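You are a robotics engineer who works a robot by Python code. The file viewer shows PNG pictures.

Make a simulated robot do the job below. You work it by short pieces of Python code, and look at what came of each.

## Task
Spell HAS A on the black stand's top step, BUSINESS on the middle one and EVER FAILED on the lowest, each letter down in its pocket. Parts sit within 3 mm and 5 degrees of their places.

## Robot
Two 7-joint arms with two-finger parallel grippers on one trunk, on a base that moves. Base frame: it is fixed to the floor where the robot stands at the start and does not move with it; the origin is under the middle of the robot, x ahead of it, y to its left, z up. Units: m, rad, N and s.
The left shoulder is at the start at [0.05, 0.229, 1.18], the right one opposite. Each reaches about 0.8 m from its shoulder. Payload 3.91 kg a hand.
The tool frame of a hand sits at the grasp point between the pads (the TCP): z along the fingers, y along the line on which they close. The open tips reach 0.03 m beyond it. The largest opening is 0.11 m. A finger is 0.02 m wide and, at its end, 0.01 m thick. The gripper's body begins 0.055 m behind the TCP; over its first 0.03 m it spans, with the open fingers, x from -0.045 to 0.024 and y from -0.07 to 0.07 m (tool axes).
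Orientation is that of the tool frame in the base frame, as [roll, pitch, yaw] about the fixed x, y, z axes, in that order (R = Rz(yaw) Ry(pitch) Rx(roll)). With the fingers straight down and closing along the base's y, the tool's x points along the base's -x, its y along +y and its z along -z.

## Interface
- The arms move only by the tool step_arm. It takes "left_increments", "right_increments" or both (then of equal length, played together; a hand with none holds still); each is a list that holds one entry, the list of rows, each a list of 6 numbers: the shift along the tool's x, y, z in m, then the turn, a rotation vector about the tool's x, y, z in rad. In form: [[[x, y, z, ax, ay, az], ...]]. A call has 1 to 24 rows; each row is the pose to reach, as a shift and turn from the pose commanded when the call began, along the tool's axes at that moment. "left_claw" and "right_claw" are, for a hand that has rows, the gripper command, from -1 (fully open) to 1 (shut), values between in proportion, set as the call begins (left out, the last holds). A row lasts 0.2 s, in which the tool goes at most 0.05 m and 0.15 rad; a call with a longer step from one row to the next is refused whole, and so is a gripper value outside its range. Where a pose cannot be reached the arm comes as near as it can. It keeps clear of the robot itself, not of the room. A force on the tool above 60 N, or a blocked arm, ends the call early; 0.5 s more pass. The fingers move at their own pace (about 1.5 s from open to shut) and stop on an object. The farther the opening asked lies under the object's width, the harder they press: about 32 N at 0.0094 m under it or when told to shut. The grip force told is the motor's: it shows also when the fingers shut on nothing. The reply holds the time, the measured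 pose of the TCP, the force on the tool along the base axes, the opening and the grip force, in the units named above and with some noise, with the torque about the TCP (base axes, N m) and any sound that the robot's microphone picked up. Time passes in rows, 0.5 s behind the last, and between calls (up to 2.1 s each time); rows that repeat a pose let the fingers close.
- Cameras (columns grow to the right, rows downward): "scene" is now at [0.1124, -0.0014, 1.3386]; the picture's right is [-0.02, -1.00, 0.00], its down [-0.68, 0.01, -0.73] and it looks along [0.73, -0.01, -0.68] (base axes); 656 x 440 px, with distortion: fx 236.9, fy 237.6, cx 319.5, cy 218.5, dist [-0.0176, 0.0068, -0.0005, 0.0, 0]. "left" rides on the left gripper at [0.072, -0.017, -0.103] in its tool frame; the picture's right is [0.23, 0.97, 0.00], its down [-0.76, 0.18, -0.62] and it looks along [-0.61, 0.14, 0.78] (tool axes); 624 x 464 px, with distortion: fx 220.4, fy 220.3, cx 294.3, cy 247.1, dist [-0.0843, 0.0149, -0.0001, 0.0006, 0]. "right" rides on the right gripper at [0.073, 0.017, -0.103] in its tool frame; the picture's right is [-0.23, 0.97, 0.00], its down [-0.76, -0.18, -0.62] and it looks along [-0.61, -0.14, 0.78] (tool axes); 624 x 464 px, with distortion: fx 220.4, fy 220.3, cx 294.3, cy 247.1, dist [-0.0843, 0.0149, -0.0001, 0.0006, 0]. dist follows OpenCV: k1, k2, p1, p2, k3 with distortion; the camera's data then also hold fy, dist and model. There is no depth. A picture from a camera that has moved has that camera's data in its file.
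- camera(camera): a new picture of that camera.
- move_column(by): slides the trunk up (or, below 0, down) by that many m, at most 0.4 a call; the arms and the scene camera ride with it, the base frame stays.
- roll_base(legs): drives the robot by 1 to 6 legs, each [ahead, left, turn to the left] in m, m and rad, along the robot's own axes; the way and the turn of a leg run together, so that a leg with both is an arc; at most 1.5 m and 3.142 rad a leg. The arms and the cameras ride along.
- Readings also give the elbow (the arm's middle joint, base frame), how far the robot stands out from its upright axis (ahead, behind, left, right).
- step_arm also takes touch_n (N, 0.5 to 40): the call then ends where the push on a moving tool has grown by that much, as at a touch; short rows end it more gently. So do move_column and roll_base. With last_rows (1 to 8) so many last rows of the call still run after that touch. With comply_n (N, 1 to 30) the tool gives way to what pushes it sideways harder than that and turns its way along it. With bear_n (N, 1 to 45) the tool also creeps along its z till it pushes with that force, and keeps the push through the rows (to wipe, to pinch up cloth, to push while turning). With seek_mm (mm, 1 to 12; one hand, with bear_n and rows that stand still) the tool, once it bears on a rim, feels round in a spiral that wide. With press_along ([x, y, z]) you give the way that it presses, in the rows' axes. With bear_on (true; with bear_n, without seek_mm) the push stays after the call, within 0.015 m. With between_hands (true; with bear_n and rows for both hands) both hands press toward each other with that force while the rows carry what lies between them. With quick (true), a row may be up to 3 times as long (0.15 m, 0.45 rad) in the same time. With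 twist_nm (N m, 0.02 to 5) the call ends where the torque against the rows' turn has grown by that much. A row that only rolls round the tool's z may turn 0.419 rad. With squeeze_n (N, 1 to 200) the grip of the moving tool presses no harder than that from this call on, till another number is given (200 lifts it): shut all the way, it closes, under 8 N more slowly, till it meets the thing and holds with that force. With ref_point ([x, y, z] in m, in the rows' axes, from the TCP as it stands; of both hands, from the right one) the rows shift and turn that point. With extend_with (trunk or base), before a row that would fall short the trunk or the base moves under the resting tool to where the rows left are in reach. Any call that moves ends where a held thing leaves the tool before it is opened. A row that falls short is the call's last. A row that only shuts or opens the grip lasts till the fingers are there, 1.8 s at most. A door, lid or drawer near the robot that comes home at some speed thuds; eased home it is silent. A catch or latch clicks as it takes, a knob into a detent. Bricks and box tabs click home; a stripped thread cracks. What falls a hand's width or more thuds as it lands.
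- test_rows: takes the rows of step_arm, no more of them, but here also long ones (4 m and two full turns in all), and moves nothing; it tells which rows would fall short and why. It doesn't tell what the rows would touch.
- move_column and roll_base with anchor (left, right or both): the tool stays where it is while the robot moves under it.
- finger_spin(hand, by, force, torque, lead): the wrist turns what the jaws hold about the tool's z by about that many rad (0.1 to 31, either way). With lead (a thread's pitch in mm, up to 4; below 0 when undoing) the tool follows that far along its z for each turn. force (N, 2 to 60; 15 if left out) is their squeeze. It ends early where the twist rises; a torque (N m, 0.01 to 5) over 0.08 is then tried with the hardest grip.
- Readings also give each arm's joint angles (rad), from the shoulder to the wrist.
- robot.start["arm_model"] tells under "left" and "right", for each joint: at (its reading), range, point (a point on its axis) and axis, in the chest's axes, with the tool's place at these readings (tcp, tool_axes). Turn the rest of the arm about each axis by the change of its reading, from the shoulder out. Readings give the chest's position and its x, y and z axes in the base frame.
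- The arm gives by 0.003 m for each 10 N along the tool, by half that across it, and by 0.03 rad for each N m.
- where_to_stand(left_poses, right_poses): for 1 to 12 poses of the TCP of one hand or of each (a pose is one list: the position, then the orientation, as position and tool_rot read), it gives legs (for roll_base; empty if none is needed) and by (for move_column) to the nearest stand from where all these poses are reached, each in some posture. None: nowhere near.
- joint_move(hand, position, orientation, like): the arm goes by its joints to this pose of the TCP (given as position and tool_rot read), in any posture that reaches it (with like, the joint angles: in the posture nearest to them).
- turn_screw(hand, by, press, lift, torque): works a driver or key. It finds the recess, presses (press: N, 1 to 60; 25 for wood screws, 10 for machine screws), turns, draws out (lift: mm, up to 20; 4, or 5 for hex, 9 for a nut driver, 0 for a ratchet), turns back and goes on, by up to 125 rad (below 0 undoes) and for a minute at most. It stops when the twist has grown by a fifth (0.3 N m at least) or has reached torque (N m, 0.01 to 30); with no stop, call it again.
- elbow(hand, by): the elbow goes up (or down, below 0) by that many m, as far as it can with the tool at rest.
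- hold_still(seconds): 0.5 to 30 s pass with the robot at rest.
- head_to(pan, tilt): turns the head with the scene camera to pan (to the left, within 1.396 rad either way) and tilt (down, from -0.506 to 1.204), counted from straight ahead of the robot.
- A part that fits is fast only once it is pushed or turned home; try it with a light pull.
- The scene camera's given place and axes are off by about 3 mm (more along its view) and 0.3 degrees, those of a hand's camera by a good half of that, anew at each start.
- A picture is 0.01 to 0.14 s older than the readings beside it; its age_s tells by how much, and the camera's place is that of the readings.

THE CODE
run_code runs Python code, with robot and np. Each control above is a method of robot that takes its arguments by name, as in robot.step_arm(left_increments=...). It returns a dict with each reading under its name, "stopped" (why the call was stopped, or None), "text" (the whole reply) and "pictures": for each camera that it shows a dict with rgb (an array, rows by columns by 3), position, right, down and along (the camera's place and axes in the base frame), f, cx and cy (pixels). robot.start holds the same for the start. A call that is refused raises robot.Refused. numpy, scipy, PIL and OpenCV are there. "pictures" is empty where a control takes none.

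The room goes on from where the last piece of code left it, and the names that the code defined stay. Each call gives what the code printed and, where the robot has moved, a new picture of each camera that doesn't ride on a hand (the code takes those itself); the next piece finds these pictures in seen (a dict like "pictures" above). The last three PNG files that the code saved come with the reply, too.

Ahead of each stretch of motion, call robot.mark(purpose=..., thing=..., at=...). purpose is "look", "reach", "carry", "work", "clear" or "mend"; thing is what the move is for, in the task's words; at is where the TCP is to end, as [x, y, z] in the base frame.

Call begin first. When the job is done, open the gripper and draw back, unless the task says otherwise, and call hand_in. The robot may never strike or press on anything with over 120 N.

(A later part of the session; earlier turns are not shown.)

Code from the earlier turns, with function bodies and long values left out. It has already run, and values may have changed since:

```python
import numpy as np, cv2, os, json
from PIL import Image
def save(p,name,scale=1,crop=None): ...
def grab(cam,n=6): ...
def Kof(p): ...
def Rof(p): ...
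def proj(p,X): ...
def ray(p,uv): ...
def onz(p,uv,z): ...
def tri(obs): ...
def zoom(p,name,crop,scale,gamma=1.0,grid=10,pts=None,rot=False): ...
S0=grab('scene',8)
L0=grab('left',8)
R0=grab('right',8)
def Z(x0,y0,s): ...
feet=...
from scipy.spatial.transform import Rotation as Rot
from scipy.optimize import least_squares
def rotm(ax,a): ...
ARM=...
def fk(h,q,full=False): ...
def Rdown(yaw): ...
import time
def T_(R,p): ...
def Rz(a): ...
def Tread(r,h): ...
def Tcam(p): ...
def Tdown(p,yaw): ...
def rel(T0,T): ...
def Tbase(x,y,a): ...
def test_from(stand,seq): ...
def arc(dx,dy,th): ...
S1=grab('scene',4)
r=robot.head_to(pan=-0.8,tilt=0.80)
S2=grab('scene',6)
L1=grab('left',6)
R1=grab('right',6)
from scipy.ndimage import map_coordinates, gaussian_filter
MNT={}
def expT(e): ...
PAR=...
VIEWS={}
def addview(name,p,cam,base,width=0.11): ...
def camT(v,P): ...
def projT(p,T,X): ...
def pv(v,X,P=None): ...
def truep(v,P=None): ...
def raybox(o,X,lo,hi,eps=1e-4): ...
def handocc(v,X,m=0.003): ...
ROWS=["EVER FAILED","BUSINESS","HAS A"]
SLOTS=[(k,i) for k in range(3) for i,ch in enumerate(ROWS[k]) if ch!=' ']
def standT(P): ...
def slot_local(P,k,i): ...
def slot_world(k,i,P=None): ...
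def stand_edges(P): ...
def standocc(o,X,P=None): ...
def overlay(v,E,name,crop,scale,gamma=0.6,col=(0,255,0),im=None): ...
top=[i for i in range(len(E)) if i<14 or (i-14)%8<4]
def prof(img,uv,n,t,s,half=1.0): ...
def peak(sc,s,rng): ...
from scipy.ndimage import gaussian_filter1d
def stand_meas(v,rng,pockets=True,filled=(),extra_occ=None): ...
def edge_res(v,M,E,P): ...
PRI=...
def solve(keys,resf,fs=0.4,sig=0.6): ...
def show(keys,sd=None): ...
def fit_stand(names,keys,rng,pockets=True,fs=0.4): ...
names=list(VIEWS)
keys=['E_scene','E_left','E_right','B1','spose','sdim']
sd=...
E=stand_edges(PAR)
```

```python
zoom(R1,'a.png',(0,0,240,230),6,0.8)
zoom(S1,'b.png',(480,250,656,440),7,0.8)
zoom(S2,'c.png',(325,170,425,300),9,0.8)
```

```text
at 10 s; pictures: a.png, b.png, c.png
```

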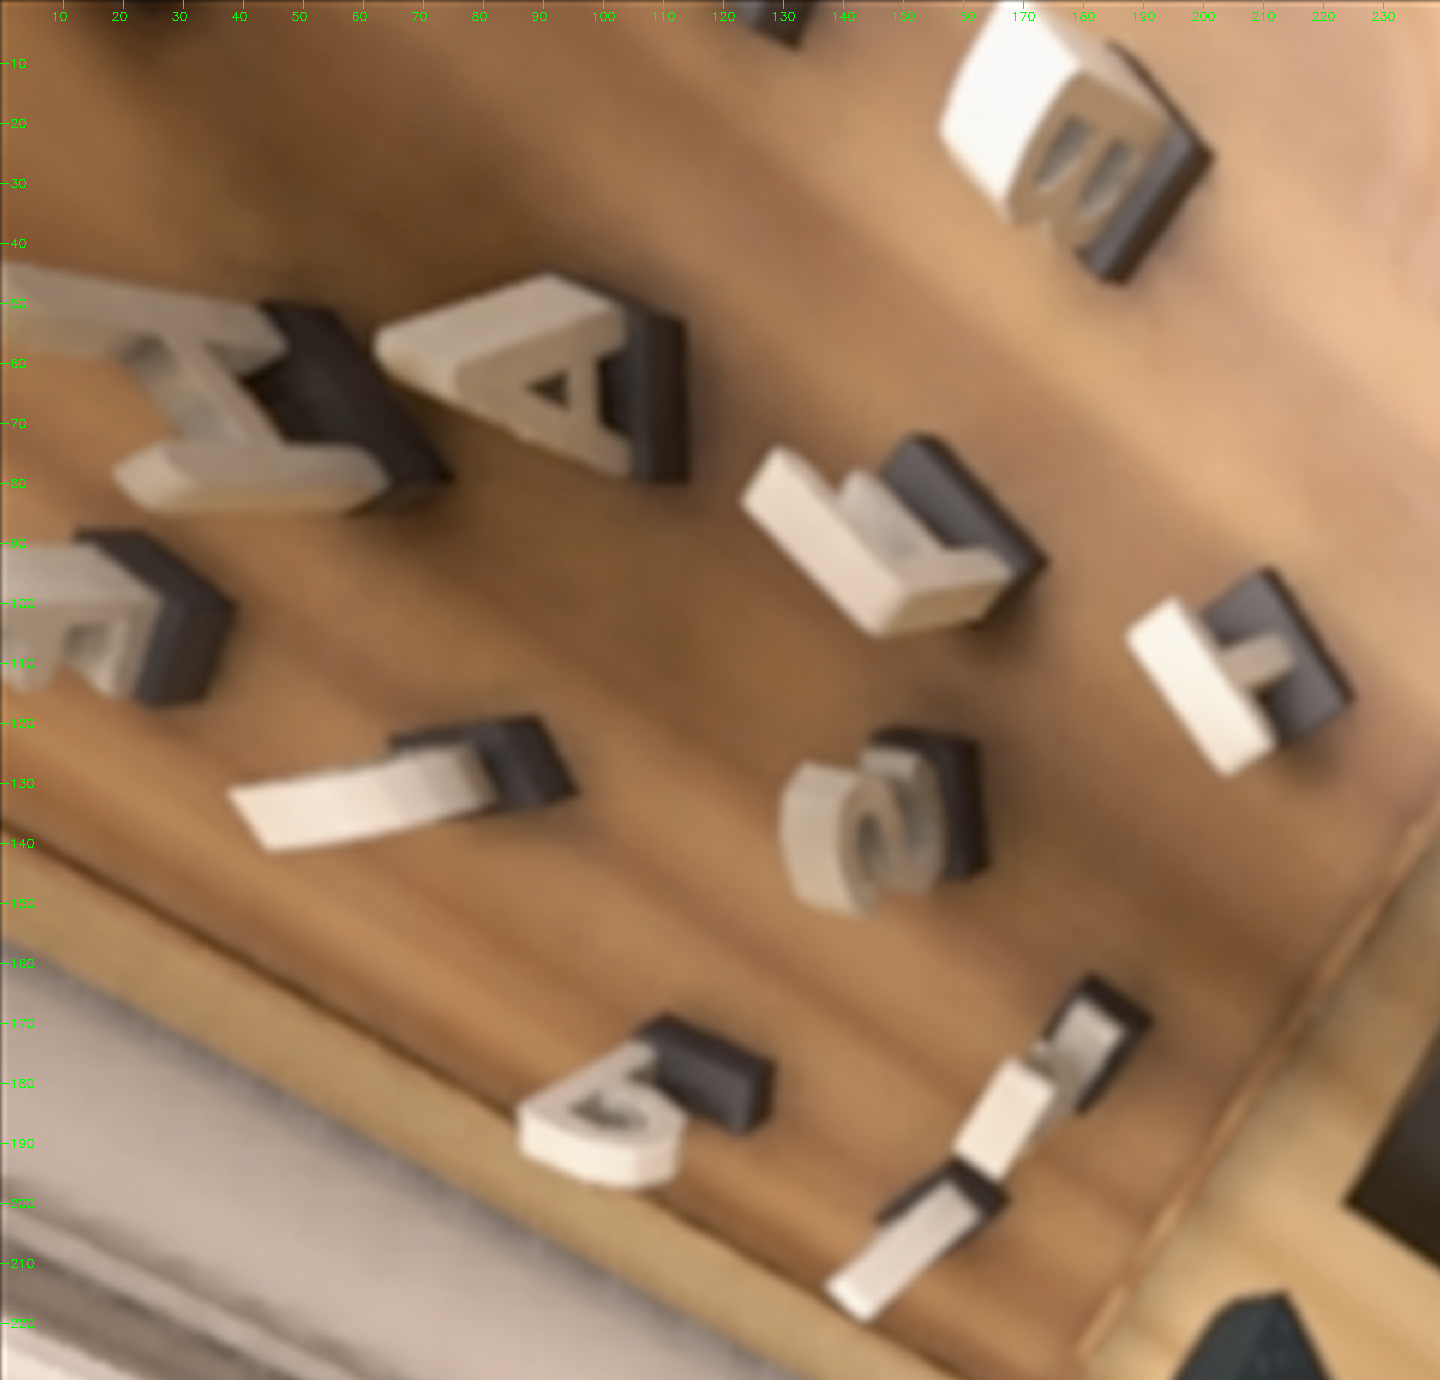

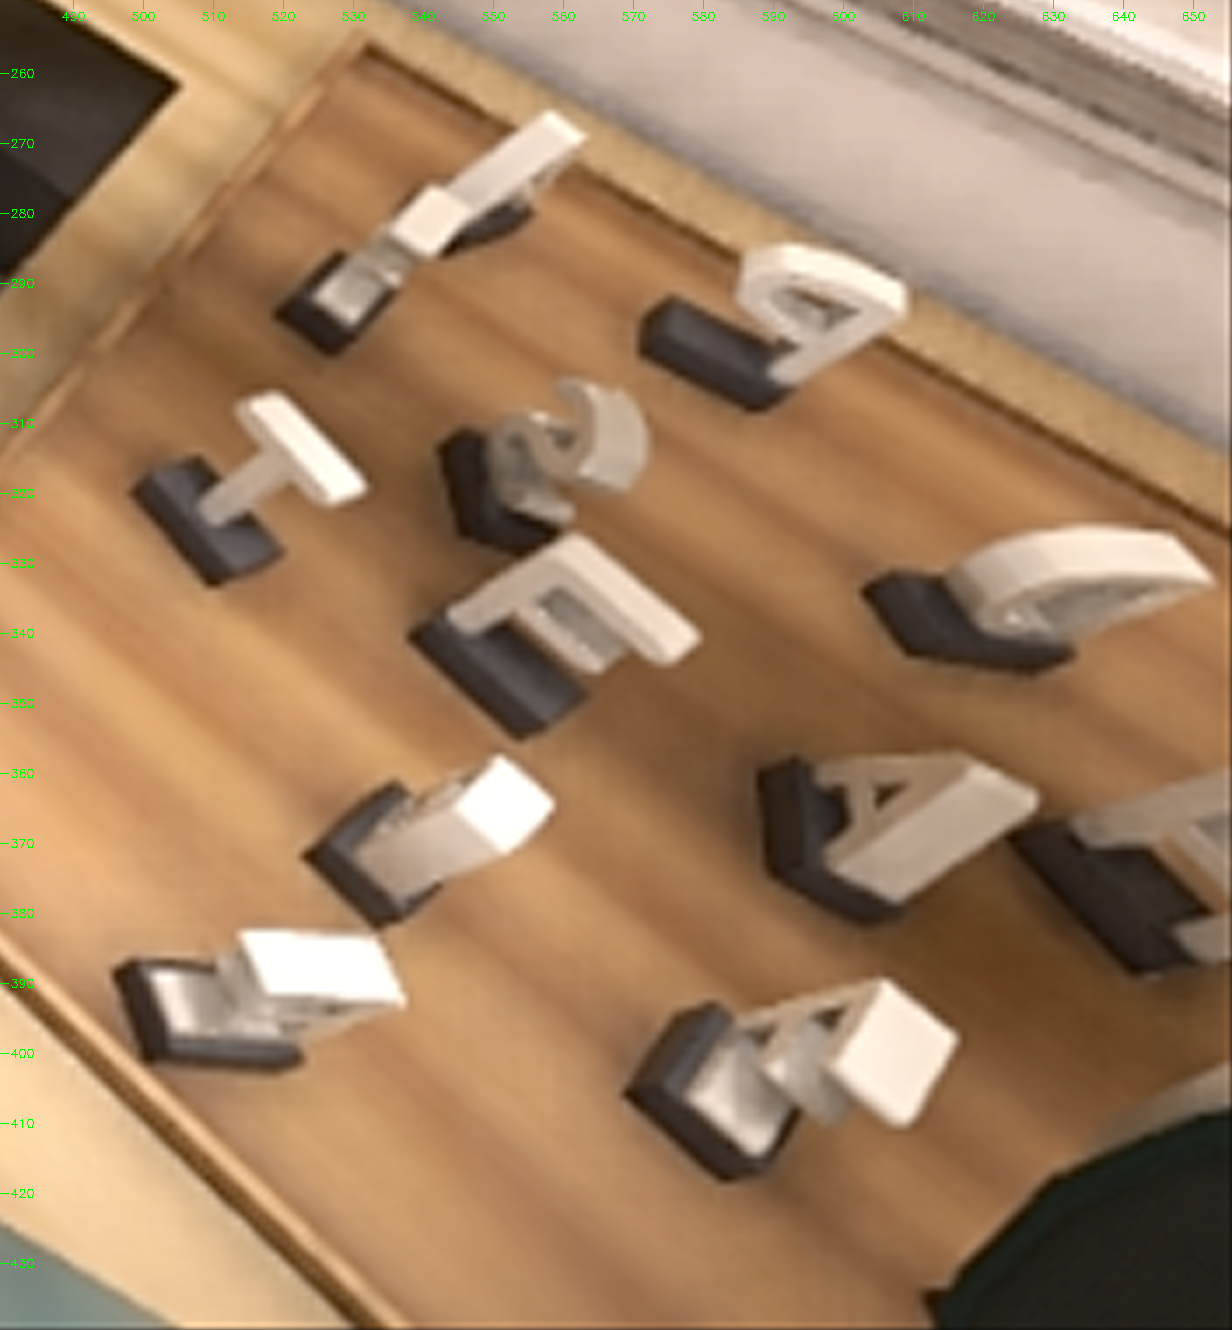

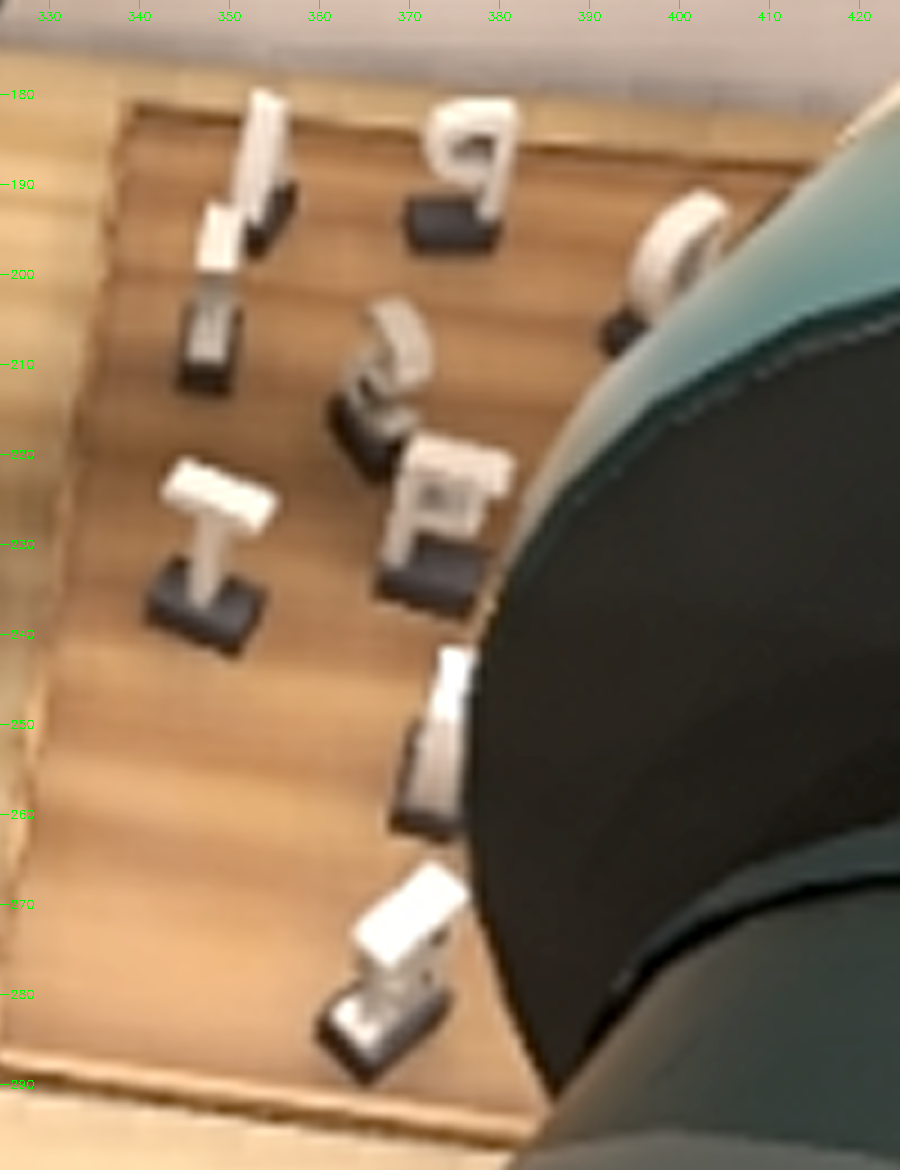

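```python
def arcp(cx,cy,rx,ry,a0,a1,n=6):
    a=np.radians(np.linspace(a0,a1,n+1)); return list(zip(cx+rx*np.cos(a),cy+ry*np.sin(a)))
GL={'A':[[(-1,0),(0,1),(1,0)],[(-.67,.33),(.67,.33)]],'H':[[(-1,0),(-1,1)],[(1,0),(1,1)],[(-1,.5),(1,.5)]],
'E':[[(1,1),(-1,1),(-1,0),(1,0)],[(-1,.5),(.55,.5)]],'F':[[(1,1),(-1,1),(-1,0)],[(-1,.5),(.55,.5)]],
'T':[[(-1,1),(1,1)],[(0,0),(0,1)]],'I':[[(-.6,1),(.6,1)],[(0,0),(0,1)],[(-.6,0),(.6,0)]],'L':[[(-1,1),(-1,0),(1,0)]],
'N':[[(-1,0),(-1,1),(1,0),(1,1)]],'V':[[(-1,1),(0,0),(1,1)]],'U':[[(-1,1)]+arcp(0,.3,1,.3,180,360)+[(1,1)]],
'S':[arcp(0,.75,1,.25,30,270,7)+arcp(0,.25,1,.25,90,-150,7)[1:]],
'P':[[(-1,0),(-1,1)]+arcp(.1,.73,.9,.27,90,-90,5)+[(-1,.46)]],
'R':[[(-1,0),(-1,1)]+arcp(.1,.73,.9,.27,90,-90,5)+[(-1,.46)],[(0,.46),(1,0)]],
'B':[[(-1,0),(-1,1)]+arcp(.1,.76,.75,.24,90,-90,4)+[(-1,.52)],arcp(.1,.26,.9,.26,90,-90,4)+[(-1,0)]],
'D':[[(-1,0),(-1,1)]+arcp(-.2,.5,1.2,.5,90,-90,7)+[(-1,0)]],
'O':[arcp(0,.5,1,.5,0,360,12)],'C':[arcp(0,.5,1,.5,45,315,10)]}
SEG={c:np.array([(s[i],s[i+1]) for s in g for i in range(len(s)-1)],float) for c,g in GL.items()}
# letter frame: x = reading direction, z up, y = away from the reader
PAR['ztray']=np.array([0.799]); PAR['foot']=np.array([0.030,0.018,0.012]); PAR['glyph']=np.array([0.0115,0.038,0.0035,0.012,0.003]) # half width, height, stroke radius, thickness, baseline
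CIRC=np.array([(np.cos(a),np.sin(a)) for a in np.arange(8)*np.pi/4])
def footpts(P):
    w,d,h=P['foot']; return np.array([(sx*w/2,sy*d/2,z) for z in (0,h) for sx,sy in ((-1,-1),(1,-1),(1,1),(-1,1))])
def glyphpts(ch,P):
    hw,hh,sr,th,b0=P['glyph']; s=SEG[ch]*[hw,hh]+[0,P['foot'][2]+b0]
    q=(s[:,:,None,:]+CIRC*sr).reshape(len(s),-1,2); q[...,1]=np.maximum(q[...,1],P['foot'][2])
    return np.concatenate([np.stack([q[...,0],np.full(q.shape[:2],y),q[...,1]],-1) for y in (-th/2,th/2)],1)
def LT(pose,P): return T_(Rz(pose[2]),[pose[0],pose[1],P['ztray'][0]])
def xf(T,X): return X@T[:3,:3].T+T[:3,3]
SS=5
def render(v,items,roi,P,Tc=None):
    x0,y0,x1,y1=roi; Tc=camT(v,P) if Tc is None else Tc
    im=np.zeros(((y1-y0)*SS,(x1-x0)*SS,2),np.uint8)
    def fill(uv,c):
        q=np.int32(np.clip(((uv-[x0,y0]+.5)*SS-.5),-4000,4000)*16); cv2.fillConvexPoly(im,cv2.convexHull(q),c,cv2.LINE_8,4)
    for ch,T in sorted(items,key=lambda it:-np.linalg.norm(it[1][:2,3]-Tc[:2,3])):
        fill(projT(v['p'],Tc,xf(T,footpts(P))),(255,0))
        g=glyphpts(ch,P); uv=projT(v['p'],Tc,xf(T,g.reshape(-1,3))).reshape(len(g),-1,2)
        for u in uv: fill(u,(0,255))
    out=cv2.resize(im,(x1-x0,y1-y0),interpolation=cv2.INTER_AREA).astype(np.float32)/255
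    return cv2.GaussianBlur(out,(0,0),0.8 if v['cam']=='right' else 0.5)
def feats(v):
    f=v['f']; R,G,B=f[...,0],f[...,1],f[...,2]; ratio=(B+1)/(R+1)
    wood=((ratio<0.56)&(R>90)).astype(np.float32); wood=cv2.erode(wood,np.ones((3,3)))
    bg=cv2.GaussianBlur(f*wood[...,None],(0,0),6)/(cv2.GaussianBlur(wood,(0,0),6)[...,None]+1e-5)
    bg2=cv2.GaussianBlur(f*wood[...,None],(0,0),20)/(cv2.GaussianBlur(wood,(0,0),20)[...,None]+1e-7)
    bg=np.where(cv2.GaussianBlur(wood,(0,0),6)[...,None]>0.03,bg,bg2)
    rb=(bg[...,2]+1)/(bg[...,0]+1)
    non=np.clip((ratio-rb-0.03)/0.17,0,1)
    dark=np.clip((0.9*bg[...,0]-R)/np.maximum(0.9*bg[...,0]-75,25),0,1)*np.clip((ratio-rb+0.02)/0.08,0,1)*(R<150)
    gl=non*np.clip((R-90)/35,0,1)*(1-dark)
    v['F']=np.stack([dark,gl],-1).astype(np.float32)
    H,W=R.shape; uu,vv=np.meshgrid(np.arange(W),np.arange(H)); q=truep(v); d=ray(q,np.c_[uu.ravel(),vv.ravel()])
    X=q['position']+d*((0.80-q['position'][2])/np.minimum(d[:,2],-1e-3))[:,None]
    Ti=np.linalg.inv(standT(PAR)); Xi=xf(Ti,X)
    ok=(Xi[:,0]>-0.06)&(Xi[:,0]<0.50)&(Xi[:,1]<-0.235)&(Xi[:,1]>-0.80)&~handocc(v,X)&~standocc(q['position'],X)
    v['ok']=ok.reshape(H,W)
    if 'bad' in v: v['ok']&=~v['bad']
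def badpoly(v,*polys):
    m=np.zeros(v['g'].shape,np.uint8)
    for p in polys: cv2.fillPoly(m,[np.int32(p)],1)
    v['bad']=m>0
badpoly(VIEWS['S0'],[(456,234),(461,241),(469,241),(490,203),(495,185),(476,186),(470,198)],[(490,150),(490,210),(656,210),(656,150)])
badpoly(VIEWS['S2'],[(420,180),(395,205),(381,225),(376,245),(376,265),(385,295),(370,440),(656,440),(656,0),(480,0)])
badpoly(VIEWS['S1'],[(608,440),(612,428),(632,412),(656,400),(656,440)])
ims=[]
for n in ('S0','L0','R0','S1','S2','R1'): feats(VIEWS[n])
for n,c,sc in (('S0',(330,155,520,265),4),('R1',(0,0,240,230),3),('L0',(0,90,230,290),3),('S1',(480,250,656,440),4)):
    v=VIEWS[n]; F=v['F']; im=np.uint8(np.stack([F[...,0]*255,F[...,1]*255,(~v['ok'])*120],-1))[c[1]:c[3],c[0]:c[2]]
    im=cv2.resize(im,None,fx=sc,fy=sc,interpolation=cv2.INTER_NEAREST); o=np.zeros((760,760,3),np.uint8); o[:im.shape[0],:im.shape[1]]=im[:760,:760]; ims.append(o)
Image.fromarray(np.vstack([np.hstack(ims[:2]),np.hstack(ims[2:])])).save('a.png')
```

```text
at 10 s; pictures: a.png
```

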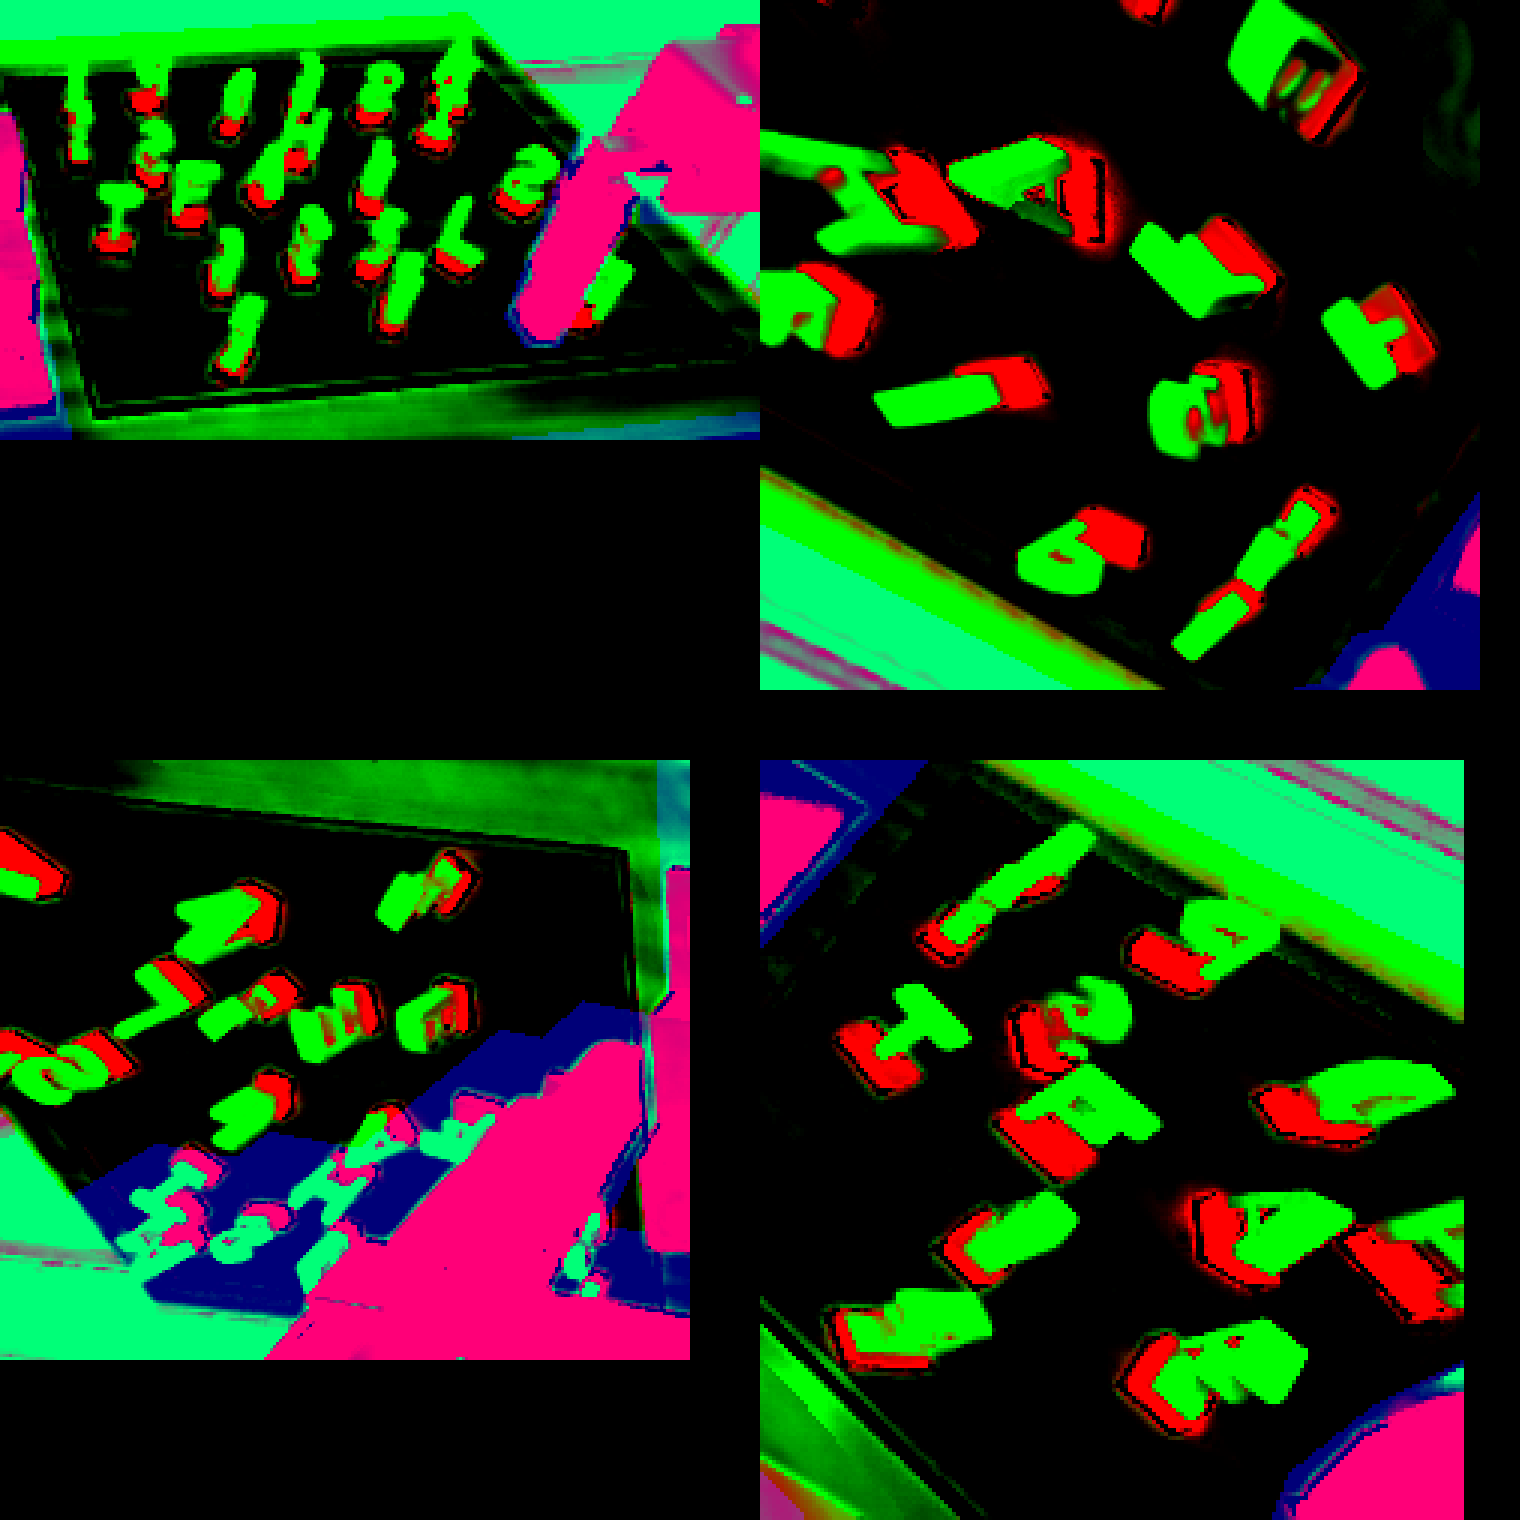

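```python
def handocc(v,X,m=0.002):
    if v['cam']=='scene': return np.zeros(len(X),bool)
    Tt=camT(v,PAR)@np.linalg.inv(MNT[v['cam']]@expT(PAR['E_'+v['cam']])); Xi=(X-Tt[:3,3])@Tt[:3,:3]; o=(MNT[v['cam']]@expT(PAR['E_'+v['cam']]))[:3,3]; w=v['width']/2
    occ=raybox(o,Xi,(-0.045,-0.066,-0.12),(0.022+m,0.066,-0.056+m))
    for s in (1,-1):
        for (x,y0,y1,z0,z1) in ((0.010,0,0.010,0,0.03),(0.010,0,0.016,-0.06,0.004),(0.013,-0.001,0.022,-0.07,-0.052)):
            ys=sorted([s*(w+y0-m),s*(w+y1+m)]); occ|=raybox(o,Xi,(-x-m,ys[0],z0-m),(x+m,ys[1],z1+m))
    return occ
def feats(v):
    f=v['f']; R,G,B=f[...,0],f[...,1],f[...,2]; ratio=(B+1)/(R+1)
    wood=((ratio<0.56)&(R>90)).astype(np.float32); wood=cv2.erode(wood,np.ones((3,3)))
    w6=cv2.GaussianBlur(wood,(0,0),6)[...,None]
    bg=cv2.GaussianBlur(f*wood[...,None],(0,0),6)/(w6+1e-5)
    bg2=cv2.GaussianBlur(f*wood[...,None],(0,0),20)/(cv2.GaussianBlur(wood,(0,0),20)[...,None]+1e-7)
    bg=np.where(w6>0.03,bg,bg2); rb=(bg[...,2]+1)/(bg[...,0]+1)
    non=np.clip((ratio-rb-0.03)/0.2,0,1); th=np.clip(0.62*bg[...,0],70,125)
    dark=np.maximum(np.clip((th+12-R)/35,0,1),non*np.clip((120-R)/30,0,1)*np.clip((ratio-0.75)/0.12,0,1))
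    gl=non*np.clip((R-85)/35,0,1)*(1-dark)
    v['F']=np.stack([dark,gl],-1).astype(np.float32); v['bg']=bg
    H,W=R.shape; uu,vv=np.meshgrid(np.arange(W),np.arange(H)); q=truep(v); d=ray(q,np.c_[uu.ravel(),vv.ravel()])
    X=q['position']+d*((0.80-q['position'][2])/np.minimum(d[:,2],-1e-3))[:,None]
    Xi=xf(np.linalg.inv(standT(PAR)),X)
    ok=(Xi[:,0]>0.0)&(Xi[:,0]<0.435)&(Xi[:,1]<-0.255)&(Xi[:,1]>-0.76)&~handocc(v,X)&~standocc(q['position'],X)
    v['ok']=ok.reshape(H,W)
    if 'bad' in v: v['ok']&=~v['bad']
LV=['S0','L0','R0','S1','S2','R1']
for n in LV: feats(VIEWS[n])
P0=onz(truep(VIEWS['S0']),feet,0.806)
guess='APDSSAIIESHAUSVTFBEELNRE'
LET=[dict(ch=c,pose=np.array([p[0],p[1],0.]),on=True,known=False) for c,p in zip(guess,P0)]
def roi_of(v,pose,P,m=0.006):
    c=np.array([(pose[0]+a,pose[1]+b,P['ztray'][0]+z) for a in(-.018-m,.018+m) for b in (-.018-m,.018+m) for z in (0,0.056+m)])
    T=camT(v,P); cc=(c-T[:3,3])@T[:3,:3]
    if (cc[:,2]<0.02).any() or (np.hypot(cc[:,0],cc[:,1])/cc[:,2]).min()>2.2: return None
    uv=pv(v,c,P); H,W=v['g'].shape; x0,y0=np.maximum(np.floor(uv.min(0)),0).astype(int); x1,y1=np.minimum(np.ceil(uv.max(0)),[W,H]).astype(int)
    if x1-x0<6 or y1-y0<6 or v['ok'][y0:y1,x0:x1].mean()<0.15: return None
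    return (int(x0),int(y0),int(x1),int(y1))
def setup(i,names):
    out=[]
    for n in names:
        v=VIEWS[n]
        if 'present' in v and i not in v['present']: continue
        roi=roi_of(v,LET[i]['pose'],PAR)
        if roi is None: continue
        x0,y0,x1,y1=roi; Tc=camT(v,PAR); di=np.linalg.norm(LET[i]['pose'][:2]-Tc[:2,3]); fr=[];bk=[]
        for j,l in enumerate(LET):
            if j!=i and l['known'] and ('present' not in v or j in v['present']) and np.linalg.norm(l['pose'][:2]-LET[i]['pose'][:2])<0.16:
                (fr if np.linalg.norm(l['pose'][:2]-Tc[:2,3])<di else bk).append((l['ch'],LT(l['pose'],PAR)))
        out.append((v,roi,v['F'][y0:y1,x0:x1],v['ok'][y0:y1,x0:x1],render(v,fr,roi,PAR),render(v,bk,roi,PAR)))
    return out
def lres(su,ch,pose,P):
    r=[]
    for v,roi,F,ok,fr,bk in su:
        a=render(v,[(ch,LT(pose,P))],roi,P); a=a+(1-a.sum(-1,keepdims=True))*bk; a=fr+(1-fr.sum(-1,keepdims=True))*a
        r.append(((a-F)*[1.3,1.0])[ok].ravel())
    return np.concatenate(r) if r else np.zeros(1)
def gn(f,x,st,it=5,cap=6):
    x=np.array(x,float); st=np.array(st,float); r=f(x); c=r@r
    for _ in range(it):
        J=np.stack([(f(x+st*e)-f(x-st*e))/2 for e in np.eye(len(x))],1)
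        d=-np.linalg.solve(J.T@J+1e-3*np.eye(len(x)),J.T@r); d/=max(1,np.abs(d).max()/cap); best=None
        for s in (2,1,.4):
            r2=f(x+s*d*st); c2=r2@r2
            if c2<c and (best is None or c2<best[0]): best=(c2,s,r2)
        if best is None: break
        c,s,r=best; x=x+s*d*st
        if np.abs(s*d).max()<0.1: break
    return x,c
def search(i,names,chs=None,top=3):
    su=setup(i,names); l=LET[i]; res=[]
    for ch in (chs or l['ch']):
        f=lambda x:lres(su,ch,x,PAR); sym=ch in 'AHIUVTO'
        cs=[(float((f(np.r_[l['pose'][:2],a])**2).sum()),a) for a in np.arange(0,np.pi if sym else 2*np.pi,np.pi/8)]
        cs.sort(); starts=[a for c,a in cs[:top]]
        if not sym: starts.append(cs[0][1]+np.pi)
        for a in starts:
            x,c=gn(f,np.r_[l['pose'][:2],a],(7e-4,7e-4,0.07),5); res.append((c,ch,x))
    res.sort(key=lambda t:t[0]); return res
t0=time.time()
for i in (15,16,11,17,23,18,10,1,9,2,8,20,21,12):
    res=search(i,LV); LET[i].update(pose=res[0][2],known=True)
    print(i,LET[i]['ch'],[(round(c,1),int(np.degrees(x[2]))%360) for c,ch,x in res],LET[i]['pose'],round(time.time()-t0))
```

```text
15 T [(np.float64(461.6), 75), (np.float64(462.0), 74), (np.float64(462.1), 74)] [ 0.6924 -0.1409  1.3164] 1
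16 F [(np.float64(1532.8), 264), (np.float64(1536.4), 265), (np.float64(1537.9), 265), (np.float64(1977.3), 93)] [ 0.7228 -0.2093  4.6202] 2
11 A [(np.float64(3526.1), 21), (np.float64(3527.0), 21), (np.float64(3529.3), 21)] [ 0.7488 -0.2792  0.3729] 2
17 B [(np.float64(1483.0), 358), (np.float64(1554.9), 175), (np.float64(1554.9), 175), (np.float64(1557.8), 174)] [ 0.6412 -0.2172 -0.0514] 4
23 E [(np.float64(636.7), 142), (np.float64(636.9), 143), (np.float64(640.3), 323), (np.float64(640.3), 323)] [ 0.5621 -0.2095  2.4927] 5
18 E [(np.float64(1058.8), 182), (np.float64(1062.1), 182), (np.float64(1158.5), 0), (np.float64(1158.5), 0)] [ 0.6566 -0.2856  3.1871] 6
10 H [(np.float64(1932.6), 57), (np.float64(1933.3), 56), (np.float64(1935.9), 55)] [ 0.8011 -0.3254  1.0025] 7
1 P [(np.float64(344.2), 102), (np.float64(345.5), 102), (np.float64(345.6), 102), (np.float64(684.7), 268)] [ 0.8988 -0.2023  1.7917] 8
9 S [(np.float64(648.5), 35), (np.float64(648.5), 35), (np.float64(649.6), 35), (np.float64(689.1), 213)] [ 0.7817 -0.1865  0.6227] 9
2 D [(np.float64(539.3), 136), (np.float64(540.7), 136), (np.float64(540.8), 135), (np.float64(861.9), 316)] [ 0.8572 -0.2771  2.3844] 10
8 E [(np.float64(731.8), 1), (np.float64(734.8), 182), (np.float64(734.8), 182), (np.float64(736.1), 182)] [ 0.8084 -0.1236  0.0231] 12
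20 L [(np.float64(640.2), 217), (np.float64(640.4), 216), (np.float64(640.6), 217), (np.float64(847.1), 32)] [ 0.6655 -0.4178  3.7969] 12
21 N [(np.float64(501.0), 157), (np.float64(501.3), 158), (np.float64(508.6), 336), (np.float64(508.6), 336)] [ 0.6029 -0.3406  2.7457] 13
12 U [(np.float64(407.7), 172), (np.float64(408.2), 352), (np.float64(408.5), 353)] [ 0.7438 -0.3709  3.0123] 13
at 10 s; pictures: none, as the robot has not moved
```

```python
def refine(i,names,st=(5e-4,5e-4,0.04),it=5):
    su=setup(i,names); l=LET[i]
    if not su: return None
    x,c=gn(lambda x:lres(su,l['ch'],x,PAR),l['pose'],st,it); l['pose']=x; return c
def fit_shared(ids,names):
    sus={i:setup(i,names) for i in ids}
    def f(x):
        P=dict(PAR); P['ztray']=x[:1];P['foot']=x[1:4];P['glyph']=x[4:9]
        return np.concatenate([lres(su,LET[i]['ch'],LET[i]['pose'],P) for i,su in sus.items()])
    x,c=gn(f,np.r_[PAR['ztray'],PAR['foot'],PAR['glyph']],[5e-4]*9,3); PAR['ztray']=x[:1];PAR['foot']=x[1:4];PAR['glyph']=x[4:9]; return c
ids=[15,16,11,17,23,18,10,1,9,2,8,20,21,12]
for it in range(4):
    c=fit_shared(ids,LV)
    for i in ids: refine(i,LV)
    print(c); show(['ztray','foot','glyph'])
for i in (19,13,22,7,4,0,3,6,5,14)+tuple(ids):
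    res=search(i,LV); LET[i].update(pose=res[0][2],known=True)
    print(i,LET[i]['ch'],[(int(c),int(np.degrees(x[2]))%360) for c,ch,x in res],LET[i]['pose'])
def draw_letters(v,name,crop,scale,gamma=0.8,ids=None,im=None,items=None):
    if im is None: im=zoom(v['p'],None,crop,scale,gamma,grid=0)
    Tc=camT(v,PAR)
    if items is None: items=[(i,l['ch'],LT(l['pose'],PAR)) for i,l in enumerate(LET) if (ids is None or i in ids) and ('present' not in v or i in v['present'])]
    for i,ch,T in items:
        cc=(T[:3,3]-Tc[:3,3])@Tc[:3,:3]
        if cc[2]<0.02 or np.hypot(cc[0],cc[1])>2.3*cc[2]: continue
        px=lambda X:np.int32(((pv(v,xf(T,X))-np.array(crop[:2])+.5)*scale-.5)*16)
        u=px(footpts(PAR)); cv2.polylines(im,[cv2.convexHull(u),u[4:]],True,(0,255,0),1,cv2.LINE_AA,4)
        hw,hh,sr,th,b0=PAR['glyph']; side=np.sign(xf(np.linalg.inv(T),Tc[:3,3])[1])
        for s in GL[ch]:
            s=np.array(s)*[hw,hh]+[0,PAR['foot'][2]+b0]; cv2.polylines(im,[px(np.c_[s[:,0],np.full(len(s),side*th/2),s[:,1]])],False,(0,60,255),1,cv2.LINE_AA,4)
        cv2.putText(im,str(i),tuple(int(a) for a in u[0]//16),0,0.5,(255,255,0),1)
    if name: Image.fromarray(im).save(name)
    return im
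draw_letters(VIEWS['S0'],'a.png',(330,155,520,265),8)
draw_letters(VIEWS['L0'],'b.png',(0,90,230,290),6)
draw_letters(VIEWS['R1'],'c.png',(0,0,240,230),6)
```

```text
9099.531348375842
ztray [797.6] 
foot [31.48 19.6  14.68] 
glyph [12.15 39.94  3.98 12.33  4.61] 
7340.689856799273
ztray [798.56] 
foot [31.85 19.85 14.11] 
glyph [12.39 40.1   3.82 12.62  4.85] 
7151.55509025092
ztray [799.13] 
foot [31.82 19.99 13.95] 
glyph [12.41 39.98  3.81 12.64  5.  ] 
7074.091416628936
ztray [799.54] 
foot [31.76 19.99 13.96] 
glyph [12.39 39.98  3.78 12.66  4.94] 
19 E [(191, 308), (202, 128), (202, 128), (204, 128)] [ 0.6591 -0.3474  5.3819]
13 S [(323, 28), (323, 27), (361, 210), (361, 210)] [ 0.7345 -0.4978  0.4927]
22 R [(62, 47), (62, 47), (63, 46), (111, 231)] [ 0.6026 -0.4837  0.8262]
7 I [(572, 47), (573, 48), (573, 47)] [ 0.8271 -0.4615  0.8352]
4 S [(275, 90), (276, 91), (292, 267), (292, 267)] [ 0.87   -0.4161  1.5711]
0 A [(150, 346), (151, 165), (151, 165)] [ 0.8854 -0.1296 -0.2597]
3 S [(255, 173), (256, 174), (326, 355), (326, 355)] [ 0.8783 -0.3478  3.033 ]
6 I [(452, 358), (452, 353), (453, 173)] [ 0.8809 -0.4962 -0.0386]
5 A [(138, 110), (138, 110), (138, 108)] [ 0.9203 -0.5113  1.9211]
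14 V [(97, 63), (139, 342), (140, 156)] [ 0.7475 -0.5598  1.1105]
15 T [(120, 75), (120, 75), (120, 75)] [ 0.6911 -0.1405  1.3119]
16 F [(325, 264), (325, 264), (840, 89), (840, 89)] [ 0.7213 -0.2089  4.6184]
11 A [(902, 21), (902, 21), (902, 21)] [ 0.7477 -0.2776  0.3768]
17 B [(695, 356), (696, 355), (1028, 174), (1028, 174)] [ 0.6408 -0.2167 -0.0795]
23 E [(354, 144), (354, 145), (354, 145), (382, 324)] [ 0.5613 -0.2094  2.5305]
18 E [(415, 178), (416, 179), (534, 359), (534, 358)] [ 0.6552 -0.2848  3.1205]
10 H [(863, 62), (865, 62), (866, 62)] [ 0.7992 -0.3228  1.0948]
1 P [(138, 103), (139, 104), (140, 103), (535, 265)] [ 0.8961 -0.2011  1.8112]
9 S [(305, 32), (305, 32), (377, 210), (377, 210)] [ 0.7795 -0.1854  0.5686]
2 D [(150, 139), (150, 138), (431, 319), (431, 319)] [ 0.8547 -0.2758  2.4351]
8 E [(179, 0), (179, 0), (181, 181), (181, 181)] [ 0.8073 -0.1236  0.003 ]
20 L [(127, 214), (128, 214), (129, 215), (382, 29)] [ 0.664  -0.4159  3.7489]
21 N [(184, 156), (184, 157), (214, 334), (214, 334)] [ 0.6024 -0.3399  2.7372]
12 U [(137, 168), (137, 349), (138, 168)] [ 0.7417 -0.3691  2.9366]
at 10 s; pictures: a.png, b.png, c.png
```

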